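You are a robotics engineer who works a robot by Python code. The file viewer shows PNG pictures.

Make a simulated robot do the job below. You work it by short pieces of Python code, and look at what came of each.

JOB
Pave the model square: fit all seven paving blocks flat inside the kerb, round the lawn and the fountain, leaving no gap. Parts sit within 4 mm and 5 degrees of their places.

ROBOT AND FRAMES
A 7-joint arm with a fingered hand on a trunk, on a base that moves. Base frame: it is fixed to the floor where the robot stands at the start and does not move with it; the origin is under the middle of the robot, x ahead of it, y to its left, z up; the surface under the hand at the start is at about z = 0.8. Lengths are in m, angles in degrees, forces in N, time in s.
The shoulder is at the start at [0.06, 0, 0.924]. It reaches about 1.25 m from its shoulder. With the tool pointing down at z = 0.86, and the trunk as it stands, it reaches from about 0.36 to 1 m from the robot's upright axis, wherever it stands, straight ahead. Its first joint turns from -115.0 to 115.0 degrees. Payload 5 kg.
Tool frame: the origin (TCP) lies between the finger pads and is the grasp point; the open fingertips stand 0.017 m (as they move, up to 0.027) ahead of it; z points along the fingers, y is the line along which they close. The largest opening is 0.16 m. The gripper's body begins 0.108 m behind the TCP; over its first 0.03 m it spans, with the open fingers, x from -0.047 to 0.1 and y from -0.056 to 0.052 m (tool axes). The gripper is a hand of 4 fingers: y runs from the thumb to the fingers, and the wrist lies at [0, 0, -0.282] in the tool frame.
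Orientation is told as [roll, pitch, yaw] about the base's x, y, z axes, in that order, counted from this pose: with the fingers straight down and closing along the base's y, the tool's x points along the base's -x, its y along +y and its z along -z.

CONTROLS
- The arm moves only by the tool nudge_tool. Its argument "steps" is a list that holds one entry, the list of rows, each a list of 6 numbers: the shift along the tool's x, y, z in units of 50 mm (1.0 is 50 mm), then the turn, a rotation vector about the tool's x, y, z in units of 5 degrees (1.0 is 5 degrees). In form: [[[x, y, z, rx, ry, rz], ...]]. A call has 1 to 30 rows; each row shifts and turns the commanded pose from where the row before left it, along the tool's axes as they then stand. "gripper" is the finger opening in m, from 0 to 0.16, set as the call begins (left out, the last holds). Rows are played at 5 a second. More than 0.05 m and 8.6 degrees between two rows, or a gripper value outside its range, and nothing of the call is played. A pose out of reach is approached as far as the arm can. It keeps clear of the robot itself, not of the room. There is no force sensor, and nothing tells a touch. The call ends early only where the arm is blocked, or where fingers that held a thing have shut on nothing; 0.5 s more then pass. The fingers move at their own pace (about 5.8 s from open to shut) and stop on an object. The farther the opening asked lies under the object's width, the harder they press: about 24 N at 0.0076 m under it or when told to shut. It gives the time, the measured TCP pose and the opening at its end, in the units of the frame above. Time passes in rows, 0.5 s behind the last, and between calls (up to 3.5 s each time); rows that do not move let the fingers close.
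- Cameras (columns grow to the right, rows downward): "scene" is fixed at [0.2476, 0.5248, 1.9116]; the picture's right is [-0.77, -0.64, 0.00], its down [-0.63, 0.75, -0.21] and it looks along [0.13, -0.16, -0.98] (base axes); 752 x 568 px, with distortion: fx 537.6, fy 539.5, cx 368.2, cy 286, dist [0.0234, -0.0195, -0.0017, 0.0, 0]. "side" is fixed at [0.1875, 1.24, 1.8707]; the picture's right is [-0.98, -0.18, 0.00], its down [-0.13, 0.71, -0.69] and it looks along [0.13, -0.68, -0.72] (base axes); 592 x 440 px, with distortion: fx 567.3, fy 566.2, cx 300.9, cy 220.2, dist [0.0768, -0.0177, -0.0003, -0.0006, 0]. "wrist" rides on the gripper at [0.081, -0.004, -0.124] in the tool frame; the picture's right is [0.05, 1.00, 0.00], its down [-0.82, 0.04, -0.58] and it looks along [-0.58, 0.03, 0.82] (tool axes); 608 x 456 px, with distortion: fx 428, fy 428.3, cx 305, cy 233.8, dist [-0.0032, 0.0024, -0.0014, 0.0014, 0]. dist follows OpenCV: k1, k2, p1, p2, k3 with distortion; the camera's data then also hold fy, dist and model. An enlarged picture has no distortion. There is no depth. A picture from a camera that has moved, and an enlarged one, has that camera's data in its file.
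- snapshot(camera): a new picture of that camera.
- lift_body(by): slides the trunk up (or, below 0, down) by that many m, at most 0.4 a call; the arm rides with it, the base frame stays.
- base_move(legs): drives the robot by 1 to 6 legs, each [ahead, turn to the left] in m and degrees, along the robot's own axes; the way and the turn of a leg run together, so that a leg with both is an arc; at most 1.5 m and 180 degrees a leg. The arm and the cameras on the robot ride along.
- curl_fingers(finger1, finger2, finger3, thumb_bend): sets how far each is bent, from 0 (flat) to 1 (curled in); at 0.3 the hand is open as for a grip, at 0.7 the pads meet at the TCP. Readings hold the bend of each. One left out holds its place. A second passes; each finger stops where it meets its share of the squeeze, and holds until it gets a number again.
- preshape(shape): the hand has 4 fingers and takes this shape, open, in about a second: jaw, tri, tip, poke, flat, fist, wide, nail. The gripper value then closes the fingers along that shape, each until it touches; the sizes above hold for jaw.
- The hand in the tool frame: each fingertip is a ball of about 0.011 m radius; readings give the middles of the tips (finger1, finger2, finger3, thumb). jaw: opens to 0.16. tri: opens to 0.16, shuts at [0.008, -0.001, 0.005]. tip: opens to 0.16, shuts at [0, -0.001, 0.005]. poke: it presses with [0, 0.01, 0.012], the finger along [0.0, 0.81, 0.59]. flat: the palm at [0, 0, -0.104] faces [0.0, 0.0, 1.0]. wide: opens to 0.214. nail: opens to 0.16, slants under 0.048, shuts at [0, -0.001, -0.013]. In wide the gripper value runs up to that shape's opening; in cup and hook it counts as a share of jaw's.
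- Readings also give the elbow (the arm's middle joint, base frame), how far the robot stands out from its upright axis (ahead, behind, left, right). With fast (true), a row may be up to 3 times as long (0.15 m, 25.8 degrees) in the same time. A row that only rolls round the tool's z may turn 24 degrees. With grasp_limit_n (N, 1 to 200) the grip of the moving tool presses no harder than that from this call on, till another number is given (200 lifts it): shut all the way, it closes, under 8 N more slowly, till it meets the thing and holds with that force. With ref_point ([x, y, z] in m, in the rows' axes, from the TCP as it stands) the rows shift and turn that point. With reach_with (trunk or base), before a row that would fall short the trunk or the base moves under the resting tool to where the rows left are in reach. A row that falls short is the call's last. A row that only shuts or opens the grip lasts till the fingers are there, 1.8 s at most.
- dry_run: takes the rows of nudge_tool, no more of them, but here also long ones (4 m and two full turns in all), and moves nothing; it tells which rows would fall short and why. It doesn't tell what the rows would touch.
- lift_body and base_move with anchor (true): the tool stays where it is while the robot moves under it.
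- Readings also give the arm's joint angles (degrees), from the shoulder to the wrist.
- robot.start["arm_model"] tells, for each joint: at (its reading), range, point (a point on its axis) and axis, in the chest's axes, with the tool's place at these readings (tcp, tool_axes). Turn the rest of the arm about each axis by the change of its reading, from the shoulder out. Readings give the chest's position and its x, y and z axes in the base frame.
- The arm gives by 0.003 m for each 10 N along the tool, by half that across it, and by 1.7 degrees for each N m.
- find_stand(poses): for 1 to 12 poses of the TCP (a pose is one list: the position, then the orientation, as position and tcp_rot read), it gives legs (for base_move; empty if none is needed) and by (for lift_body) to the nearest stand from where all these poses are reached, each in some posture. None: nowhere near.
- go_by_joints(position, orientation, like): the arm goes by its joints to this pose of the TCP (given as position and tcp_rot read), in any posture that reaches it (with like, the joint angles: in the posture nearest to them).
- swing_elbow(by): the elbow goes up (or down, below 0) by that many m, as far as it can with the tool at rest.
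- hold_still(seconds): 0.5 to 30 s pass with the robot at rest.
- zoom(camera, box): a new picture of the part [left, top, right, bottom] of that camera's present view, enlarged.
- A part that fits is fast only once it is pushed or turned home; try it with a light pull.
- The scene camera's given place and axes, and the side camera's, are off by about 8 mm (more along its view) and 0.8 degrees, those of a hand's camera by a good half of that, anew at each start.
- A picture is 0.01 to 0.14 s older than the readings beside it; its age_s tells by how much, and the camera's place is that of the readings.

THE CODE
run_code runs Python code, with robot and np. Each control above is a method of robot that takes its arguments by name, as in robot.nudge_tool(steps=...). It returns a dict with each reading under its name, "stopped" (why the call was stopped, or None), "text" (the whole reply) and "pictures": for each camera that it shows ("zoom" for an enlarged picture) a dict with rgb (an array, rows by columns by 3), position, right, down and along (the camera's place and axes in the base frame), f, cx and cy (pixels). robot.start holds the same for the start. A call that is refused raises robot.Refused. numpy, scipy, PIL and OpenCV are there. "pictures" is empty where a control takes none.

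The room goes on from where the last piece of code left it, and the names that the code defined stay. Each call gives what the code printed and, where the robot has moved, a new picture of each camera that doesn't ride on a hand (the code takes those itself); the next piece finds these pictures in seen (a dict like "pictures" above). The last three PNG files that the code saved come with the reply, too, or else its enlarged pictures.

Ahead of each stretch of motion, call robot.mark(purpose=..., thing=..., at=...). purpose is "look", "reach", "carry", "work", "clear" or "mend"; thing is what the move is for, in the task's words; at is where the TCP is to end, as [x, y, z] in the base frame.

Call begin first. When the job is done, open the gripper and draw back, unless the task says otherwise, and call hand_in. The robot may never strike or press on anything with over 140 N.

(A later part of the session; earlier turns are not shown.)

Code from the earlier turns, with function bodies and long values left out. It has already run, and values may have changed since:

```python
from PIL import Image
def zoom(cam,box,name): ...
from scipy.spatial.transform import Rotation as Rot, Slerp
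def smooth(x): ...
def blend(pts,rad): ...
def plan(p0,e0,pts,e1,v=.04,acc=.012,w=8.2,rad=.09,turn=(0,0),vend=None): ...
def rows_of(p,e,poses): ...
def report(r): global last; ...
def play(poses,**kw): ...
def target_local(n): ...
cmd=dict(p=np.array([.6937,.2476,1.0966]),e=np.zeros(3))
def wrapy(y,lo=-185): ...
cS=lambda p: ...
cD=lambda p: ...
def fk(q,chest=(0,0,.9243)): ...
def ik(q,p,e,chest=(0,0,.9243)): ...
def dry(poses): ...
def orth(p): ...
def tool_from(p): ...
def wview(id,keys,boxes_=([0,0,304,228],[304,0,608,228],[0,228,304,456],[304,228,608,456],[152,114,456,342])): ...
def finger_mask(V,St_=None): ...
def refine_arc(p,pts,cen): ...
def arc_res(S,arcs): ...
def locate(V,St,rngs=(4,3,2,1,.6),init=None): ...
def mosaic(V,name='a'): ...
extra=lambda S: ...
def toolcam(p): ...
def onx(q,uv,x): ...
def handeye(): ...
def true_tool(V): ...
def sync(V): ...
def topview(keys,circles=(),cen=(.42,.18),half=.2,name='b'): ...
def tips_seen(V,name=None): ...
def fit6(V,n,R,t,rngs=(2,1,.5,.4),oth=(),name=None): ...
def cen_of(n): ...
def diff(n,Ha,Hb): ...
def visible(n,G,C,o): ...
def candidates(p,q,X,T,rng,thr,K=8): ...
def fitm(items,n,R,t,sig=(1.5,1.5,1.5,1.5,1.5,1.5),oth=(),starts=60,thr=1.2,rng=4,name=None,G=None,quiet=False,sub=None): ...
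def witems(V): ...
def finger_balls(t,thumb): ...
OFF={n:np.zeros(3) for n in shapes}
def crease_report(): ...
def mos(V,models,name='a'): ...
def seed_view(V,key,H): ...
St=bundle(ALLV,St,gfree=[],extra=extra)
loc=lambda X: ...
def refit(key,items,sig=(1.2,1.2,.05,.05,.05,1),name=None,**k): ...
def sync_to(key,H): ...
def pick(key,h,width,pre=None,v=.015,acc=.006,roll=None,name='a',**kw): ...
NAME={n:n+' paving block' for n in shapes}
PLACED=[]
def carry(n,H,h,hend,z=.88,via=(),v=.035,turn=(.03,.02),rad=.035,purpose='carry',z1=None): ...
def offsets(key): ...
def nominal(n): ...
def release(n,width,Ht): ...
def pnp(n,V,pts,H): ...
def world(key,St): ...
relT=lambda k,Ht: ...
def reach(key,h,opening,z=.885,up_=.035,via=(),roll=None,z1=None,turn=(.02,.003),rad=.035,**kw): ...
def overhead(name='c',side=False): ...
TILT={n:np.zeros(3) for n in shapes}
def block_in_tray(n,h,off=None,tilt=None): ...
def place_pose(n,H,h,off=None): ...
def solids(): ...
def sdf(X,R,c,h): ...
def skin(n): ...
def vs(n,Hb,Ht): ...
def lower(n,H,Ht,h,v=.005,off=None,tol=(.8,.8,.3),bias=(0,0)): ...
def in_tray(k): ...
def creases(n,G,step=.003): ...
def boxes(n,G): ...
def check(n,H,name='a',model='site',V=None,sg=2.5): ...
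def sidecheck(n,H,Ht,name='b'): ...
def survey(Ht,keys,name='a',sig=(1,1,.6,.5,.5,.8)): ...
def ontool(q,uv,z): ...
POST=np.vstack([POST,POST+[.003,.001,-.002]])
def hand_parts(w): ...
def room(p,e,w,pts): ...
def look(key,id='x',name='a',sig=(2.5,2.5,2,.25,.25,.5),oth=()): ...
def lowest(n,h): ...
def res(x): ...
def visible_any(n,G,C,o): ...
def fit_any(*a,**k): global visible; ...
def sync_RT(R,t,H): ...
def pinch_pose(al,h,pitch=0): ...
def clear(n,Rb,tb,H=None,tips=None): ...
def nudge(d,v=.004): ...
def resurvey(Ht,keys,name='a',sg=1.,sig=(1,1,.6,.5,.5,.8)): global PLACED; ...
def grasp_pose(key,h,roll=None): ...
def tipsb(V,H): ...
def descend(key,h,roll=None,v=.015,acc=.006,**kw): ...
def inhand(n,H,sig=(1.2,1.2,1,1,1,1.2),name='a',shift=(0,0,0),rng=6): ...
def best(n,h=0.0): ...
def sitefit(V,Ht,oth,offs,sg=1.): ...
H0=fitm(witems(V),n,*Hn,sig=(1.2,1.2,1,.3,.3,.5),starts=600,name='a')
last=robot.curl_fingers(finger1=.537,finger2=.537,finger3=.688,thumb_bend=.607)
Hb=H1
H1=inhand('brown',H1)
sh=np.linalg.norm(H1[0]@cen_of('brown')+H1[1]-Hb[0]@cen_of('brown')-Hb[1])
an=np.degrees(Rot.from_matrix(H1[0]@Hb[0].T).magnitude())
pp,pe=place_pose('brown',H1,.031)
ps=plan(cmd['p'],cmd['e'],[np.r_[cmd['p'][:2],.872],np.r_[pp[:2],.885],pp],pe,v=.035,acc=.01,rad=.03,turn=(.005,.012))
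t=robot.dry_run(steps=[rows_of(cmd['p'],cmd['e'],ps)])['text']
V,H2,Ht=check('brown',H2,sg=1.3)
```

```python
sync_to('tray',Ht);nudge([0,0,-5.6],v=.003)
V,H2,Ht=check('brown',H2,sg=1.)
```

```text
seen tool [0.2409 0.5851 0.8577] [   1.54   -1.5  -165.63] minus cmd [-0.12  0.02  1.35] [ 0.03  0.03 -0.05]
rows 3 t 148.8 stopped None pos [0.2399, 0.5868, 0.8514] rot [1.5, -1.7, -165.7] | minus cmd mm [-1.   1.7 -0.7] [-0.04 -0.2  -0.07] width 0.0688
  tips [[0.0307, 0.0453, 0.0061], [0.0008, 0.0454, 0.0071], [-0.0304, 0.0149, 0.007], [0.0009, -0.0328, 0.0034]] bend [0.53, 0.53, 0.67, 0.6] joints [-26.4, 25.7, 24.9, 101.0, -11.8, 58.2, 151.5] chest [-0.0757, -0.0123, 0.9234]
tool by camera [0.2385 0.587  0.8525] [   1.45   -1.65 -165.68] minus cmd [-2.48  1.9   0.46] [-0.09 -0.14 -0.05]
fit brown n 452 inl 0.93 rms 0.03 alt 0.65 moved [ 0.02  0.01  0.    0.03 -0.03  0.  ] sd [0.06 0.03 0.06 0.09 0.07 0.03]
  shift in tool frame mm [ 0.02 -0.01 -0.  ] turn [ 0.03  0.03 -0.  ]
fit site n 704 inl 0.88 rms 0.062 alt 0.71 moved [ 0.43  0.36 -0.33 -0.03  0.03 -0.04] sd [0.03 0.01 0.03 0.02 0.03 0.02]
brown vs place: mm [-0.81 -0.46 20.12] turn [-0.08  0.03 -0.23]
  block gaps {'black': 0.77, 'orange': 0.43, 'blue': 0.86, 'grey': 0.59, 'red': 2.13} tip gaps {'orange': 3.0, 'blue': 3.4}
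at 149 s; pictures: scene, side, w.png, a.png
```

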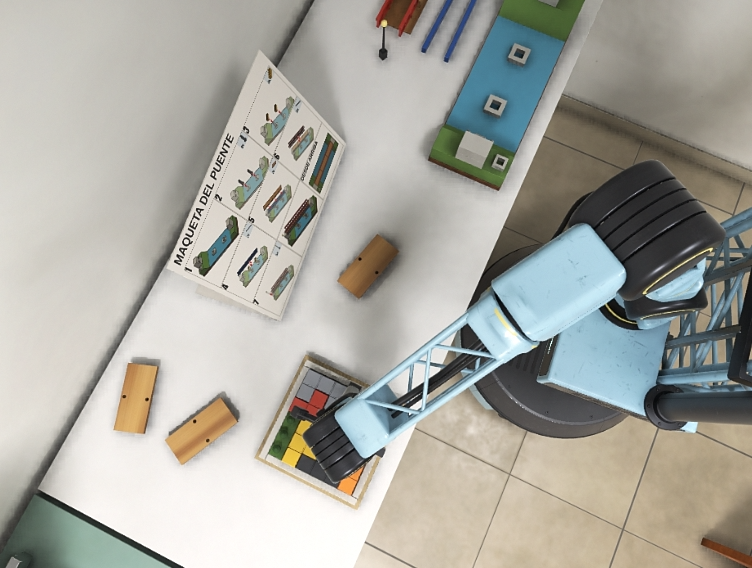

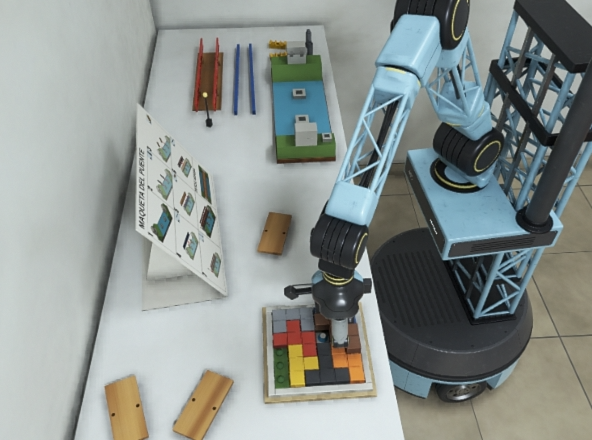

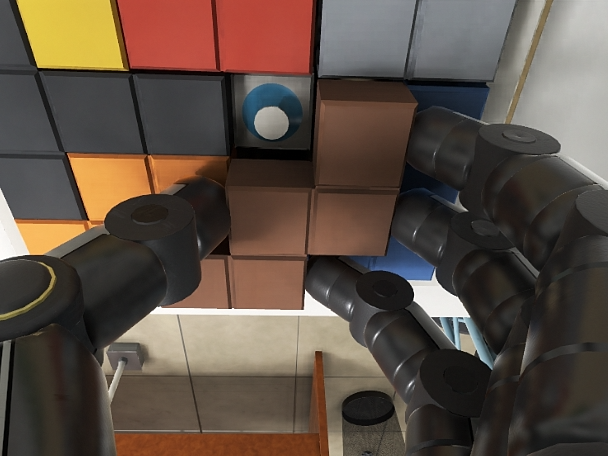

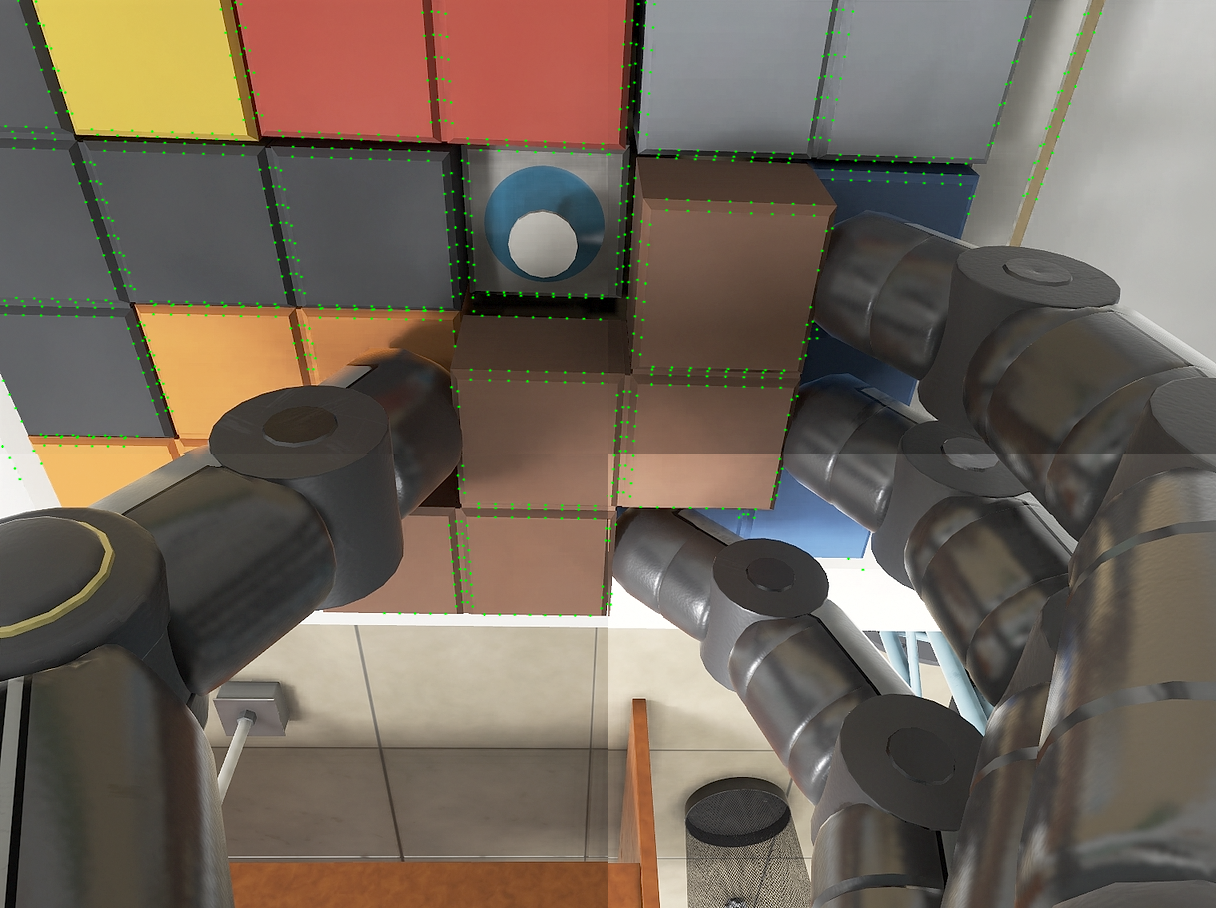

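```python
sync_to('tray',Ht);nudge([.55,.55,-1.7],v=.003)
V,H2,Ht=check('brown',H2,sg=1.)
```

```text
seen tool [0.2413 0.5855 0.8524] [   1.53   -1.51 -165.62] minus cmd [0.36 0.46 0.37] [-0.01 -0.01  0.02]
rows 2 t 149.7 stopped None pos [0.2393, 0.585, 0.8498] rot [1.4, -1.6, -166.1] | minus cmd mm [-1.6  0.1 -0.9] [-0.13 -0.09 -0.48] width 0.0678
  tips [[0.0302, 0.044, 0.0072], [0.0003, 0.0439, 0.0065], [-0.0301, 0.0154, 0.0063], [0.0001, -0.0316, 0.0045]] bend [0.53, 0.53, 0.68, 0.6] joints [-26.5, 25.5, 24.8, 101.4, -11.7, 57.8, 152.0] chest [-0.0758, -0.0125, 0.9235]
tool by camera [0.2396 0.5859 0.8514] [   1.39   -1.52 -166.15] minus cmd [-1.33  1.06  0.7 ] [-0.14 -0.   -0.53]
fit brown n 462 inl 0.21 rms 0.059 alt 0.94 moved [-1.47  1.24  1.48  0.09  0.29  0.57] sd [0.17 0.07 0.21 0.19 0.52 0.09]
  shift in tool frame mm [-1.51 -1.19 -1.47] turn [ 0.07 -0.28 -0.58]
fit site n 671 inl 0.84 rms 0.065 alt 0.76 moved [-0.5  -0.69 -0.06  0.01  0.02  0.01] sd [0.03 0.01 0.03 0.03 0.03 0.02]
brown vs place: mm [ 1.6  -0.58 19.96] turn [-0.27 -0.12 -0.17]
  block gaps {'black': 2.96, 'orange': 0.5, 'blue': -0.09, 'grey': 2.73, 'red': 3.78} tip gaps {'orange': 0.4, 'blue': 0.8}
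at 150 s; pictures: scene, side, w.png, a.png
```

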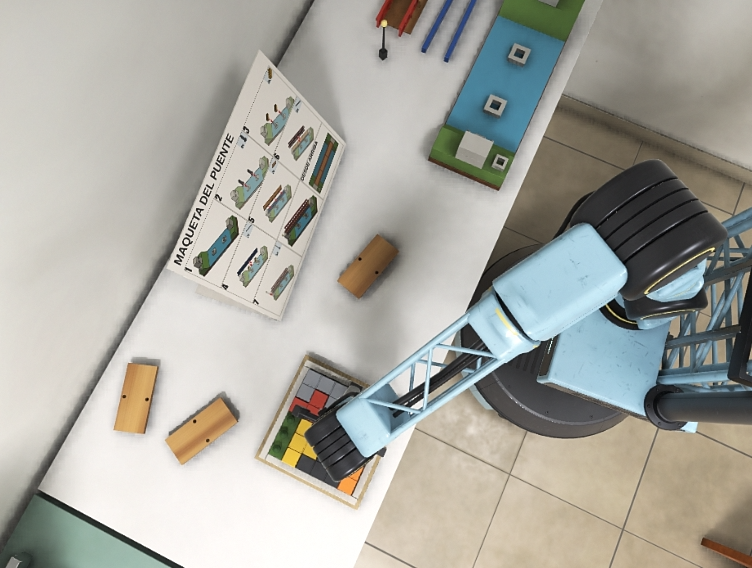

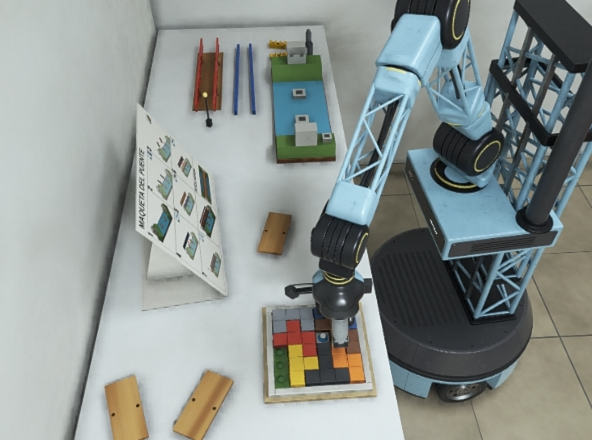

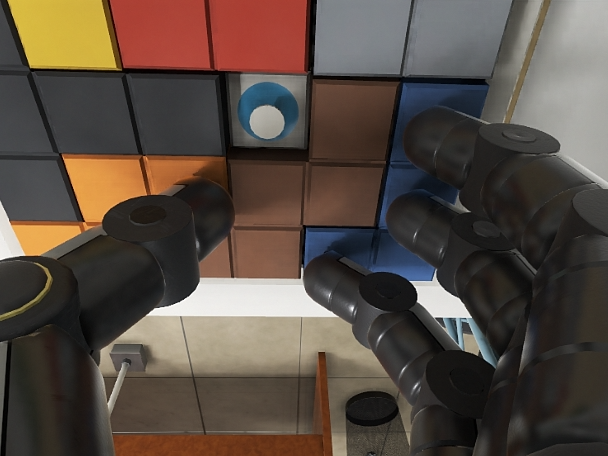

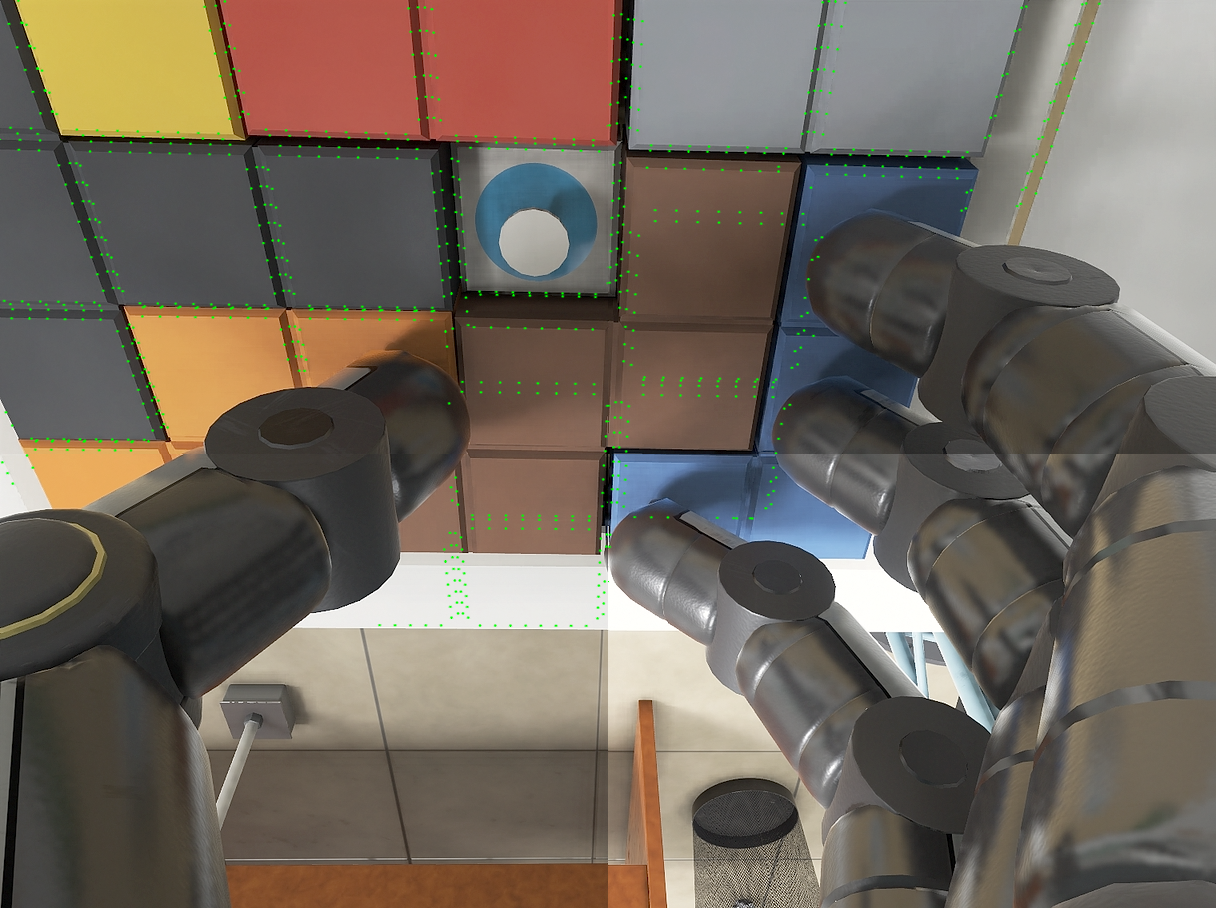

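```python
St['pose']['brown@']=nominal('brown');PLACED.append('brown@');Ht=resurvey(Ht,['brown@'])
```

```text
tool by camera [0.2396 0.5859 0.8514] [   1.39   -1.52 -166.15] minus cmd [-1.33  1.06  0.7 ] [-0.14 -0.   -0.53]
fit site n 825 inl 0.74 rms 0.064 alt 0.76 moved [-0.04 -0.    0.03  0.01  0.04  0.01] sd [0.03 0.01 0.03 0.03 0.04 0.02]
tool by camera [0.2396 0.5859 0.8514] [   1.39   -1.52 -166.15] minus cmd [-1.33  1.06  0.7 ] [-0.14 -0.   -0.53]
fit brown n 430 inl 0.91 rms 0.03 alt 0.65 moved [ 0.03  0.59 -0.1  -0.07 -0.11 -0.3 ] sd [0.08 0.04 0.08 0.11 0.09 0.04]
brown vs place: mm [-0.02 -0.6  -0.1 ] turn [ 0.07  0.11 -0.3 ]
at 150 s; pictures: w.png, a.png
```

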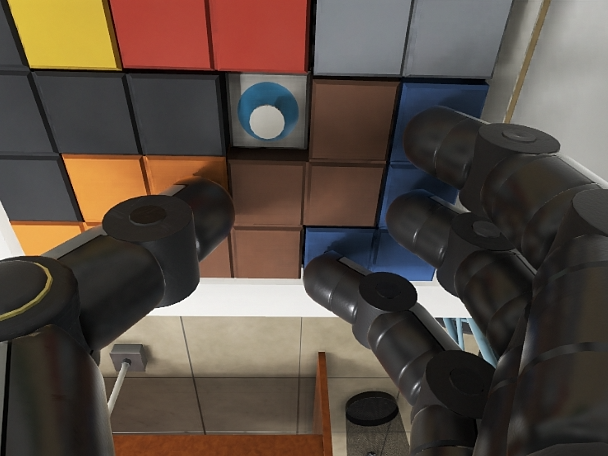

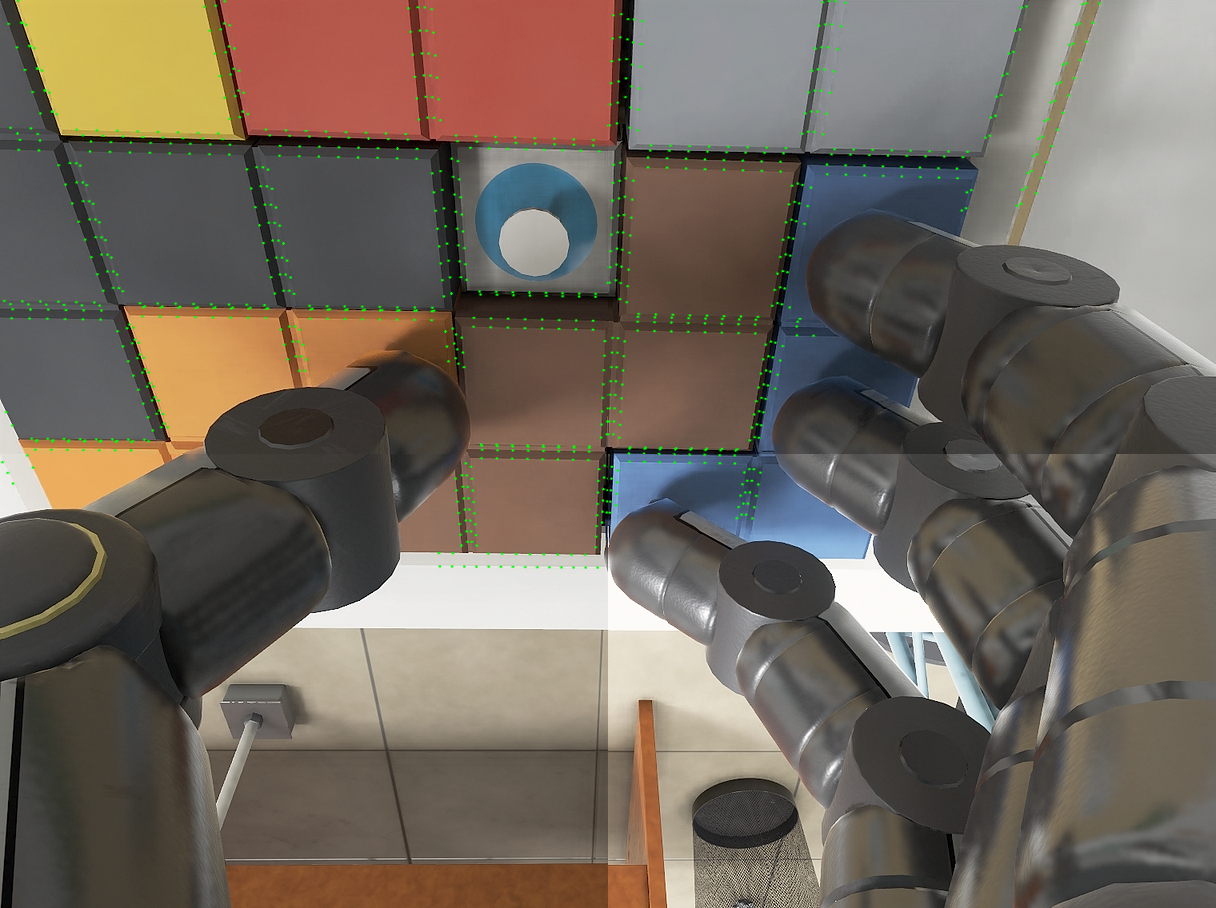

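```python
end=np.array([.30,.36,.98])
ps=plan(cmd['p'],cmd['e'],[np.r_[cmd['p'][:2],.92],end],[0,0,cmd['e'][2]],rad=.04,turn=(.04,.01));print(len(ps),min(min(room(p,e,.13,POST).values()) for p,e in ps))
t=robot.dry_run(steps=[rows_of(cmd['p'],cmd['e'],ps)])['text'];assert t.startswith('every row'),t
robot.mark(purpose='clear',thing=NAME['brown'],at=end.tolist())
play(ps,gripper=.11)
overhead('c',side=True)
zoom('side',[250,292,390,412],'d')
a=robot.start['pictures']['scene']['rgb'];b=robot.snapshot(camera='scene')['pictures']['scene']['rgb']
Image.fromarray(np.hstack([a,b])).save('e.png')
```

```text
11 202
rows 11 t 152.4 stopped None pos [0.2957, 0.3577, 0.9788] rot [-0.1, 0.0, -165.9] | minus cmd mm [-4.3 -2.3 -1.2] [-0.1   0.   -0.28] width 0.1069
  tips [[0.0303, 0.0648, 0.0078], [0.0001, 0.0646, 0.0076], [-0.0299, 0.065, 0.0068], [-0.0008, -0.067, 0.0039]] bend [0.43, 0.43, 0.43, 0.44] joints [-9.9, -0.4, 17.8, 116.3, 0.2, 64.2, 123.7] chest [-0.0757, -0.0125, 0.9234]
fit tray n 4785 inl 0.61 rms 0.099 alt 0.9 moved [-0.04 -0.01  0.02  0.02 -0.    0.01] sd [0.01 0.01 0.03 0.01 0.02 0.01]
fit black n 1624 inl 0.7 rms 0.085 alt 0.9 moved [ 0.    0.    0.59  0.12  0.21 -0.02] sd [0.03 0.03 0.04 0.07 0.1  0.02]
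    black@ [-0.14  0.23  0.24]
fit orange n 1314 inl 0.77 rms 0.082 alt 0.88 moved [ 0.03 -0.01  0.49  0.31 -0.04 -0.21] sd [0.05 0.04 0.04 0.1  0.15 0.03]
    orange@ [-0.98  0.16  0.22]
fit blue n 951 inl 0.82 rms 0.075 alt 0.87 moved [-0.33  0.15  0.51 -0.11 -0.05  0.04] sd [0.05 0.04 0.05 0.11 0.13 0.04]
    blue@ [ 0.57 -0.38 -0.19]
fit grey n 1196 inl 0.74 rms 0.055 alt 0.75 moved [-0.06 -0.02  0.61 -0.21  0.06 -0.08] sd [0.03 0.04 0.05 0.11 0.1  0.03]
    grey@ [-0.34 -0.35  0.29]
fit yellow n 1460 inl 0.77 rms 0.076 alt 0.78 moved [-0.   -0.    0.57  0.19  0.22  0.  ] sd [0.03 0.05 0.04 0.14 0.08 0.03]
    yellow@ [-0.1  -0.82  0.04]
fit red n 1832 inl 0.69 rms 0.072 alt 0.84 moved [ 0.01  0.01  0.61  0.27 -0.17  0.  ] sd [0.03 0.03 0.04 0.09 0.09 0.02]
    red@ [-0.78 -1.04 -0.2 ]
fit brown n 1722 inl 0.77 rms 0.075 alt 0.79 moved [-0.15 -0.22  0.55 -0.48  0.09  0.01] sd [0.04 0.03 0.04 0.09 0.1  0.02]
    brown@ [ 0.12 -0.38 -0.29]
at 152 s; pictures: scene, side, c.png, d.png, e.png
```

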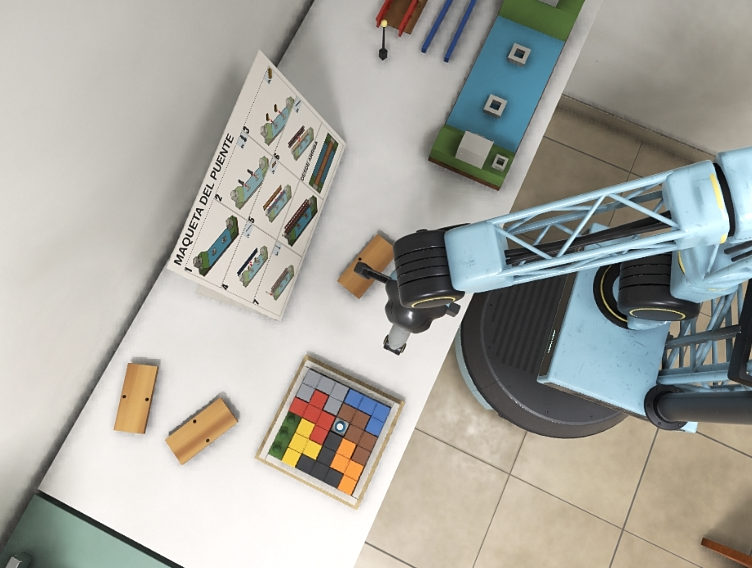

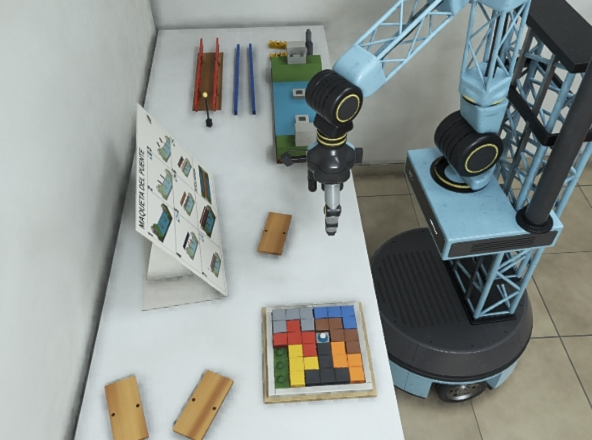

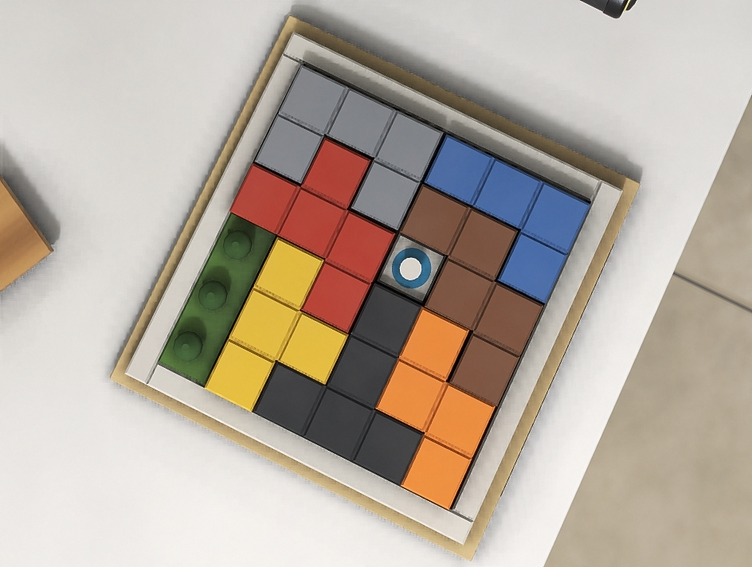

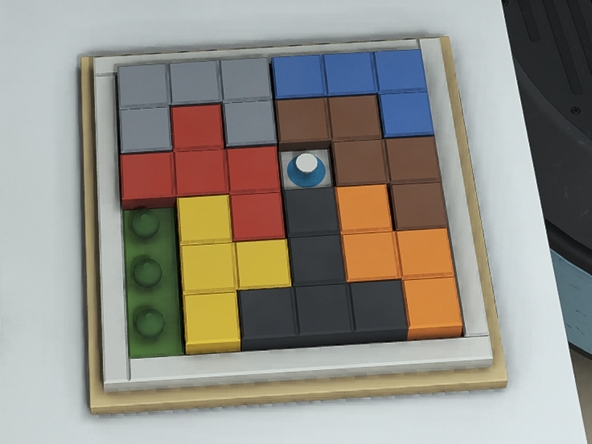

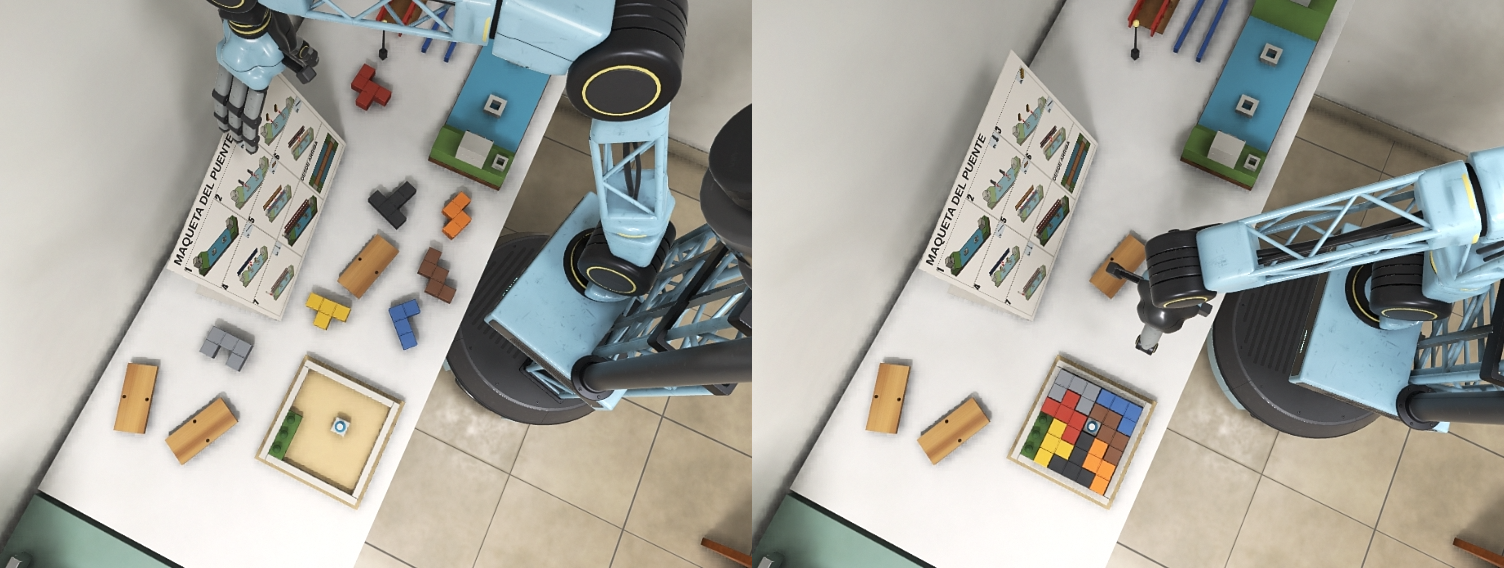

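Request:
hand_in()

```text
Handed in.
```

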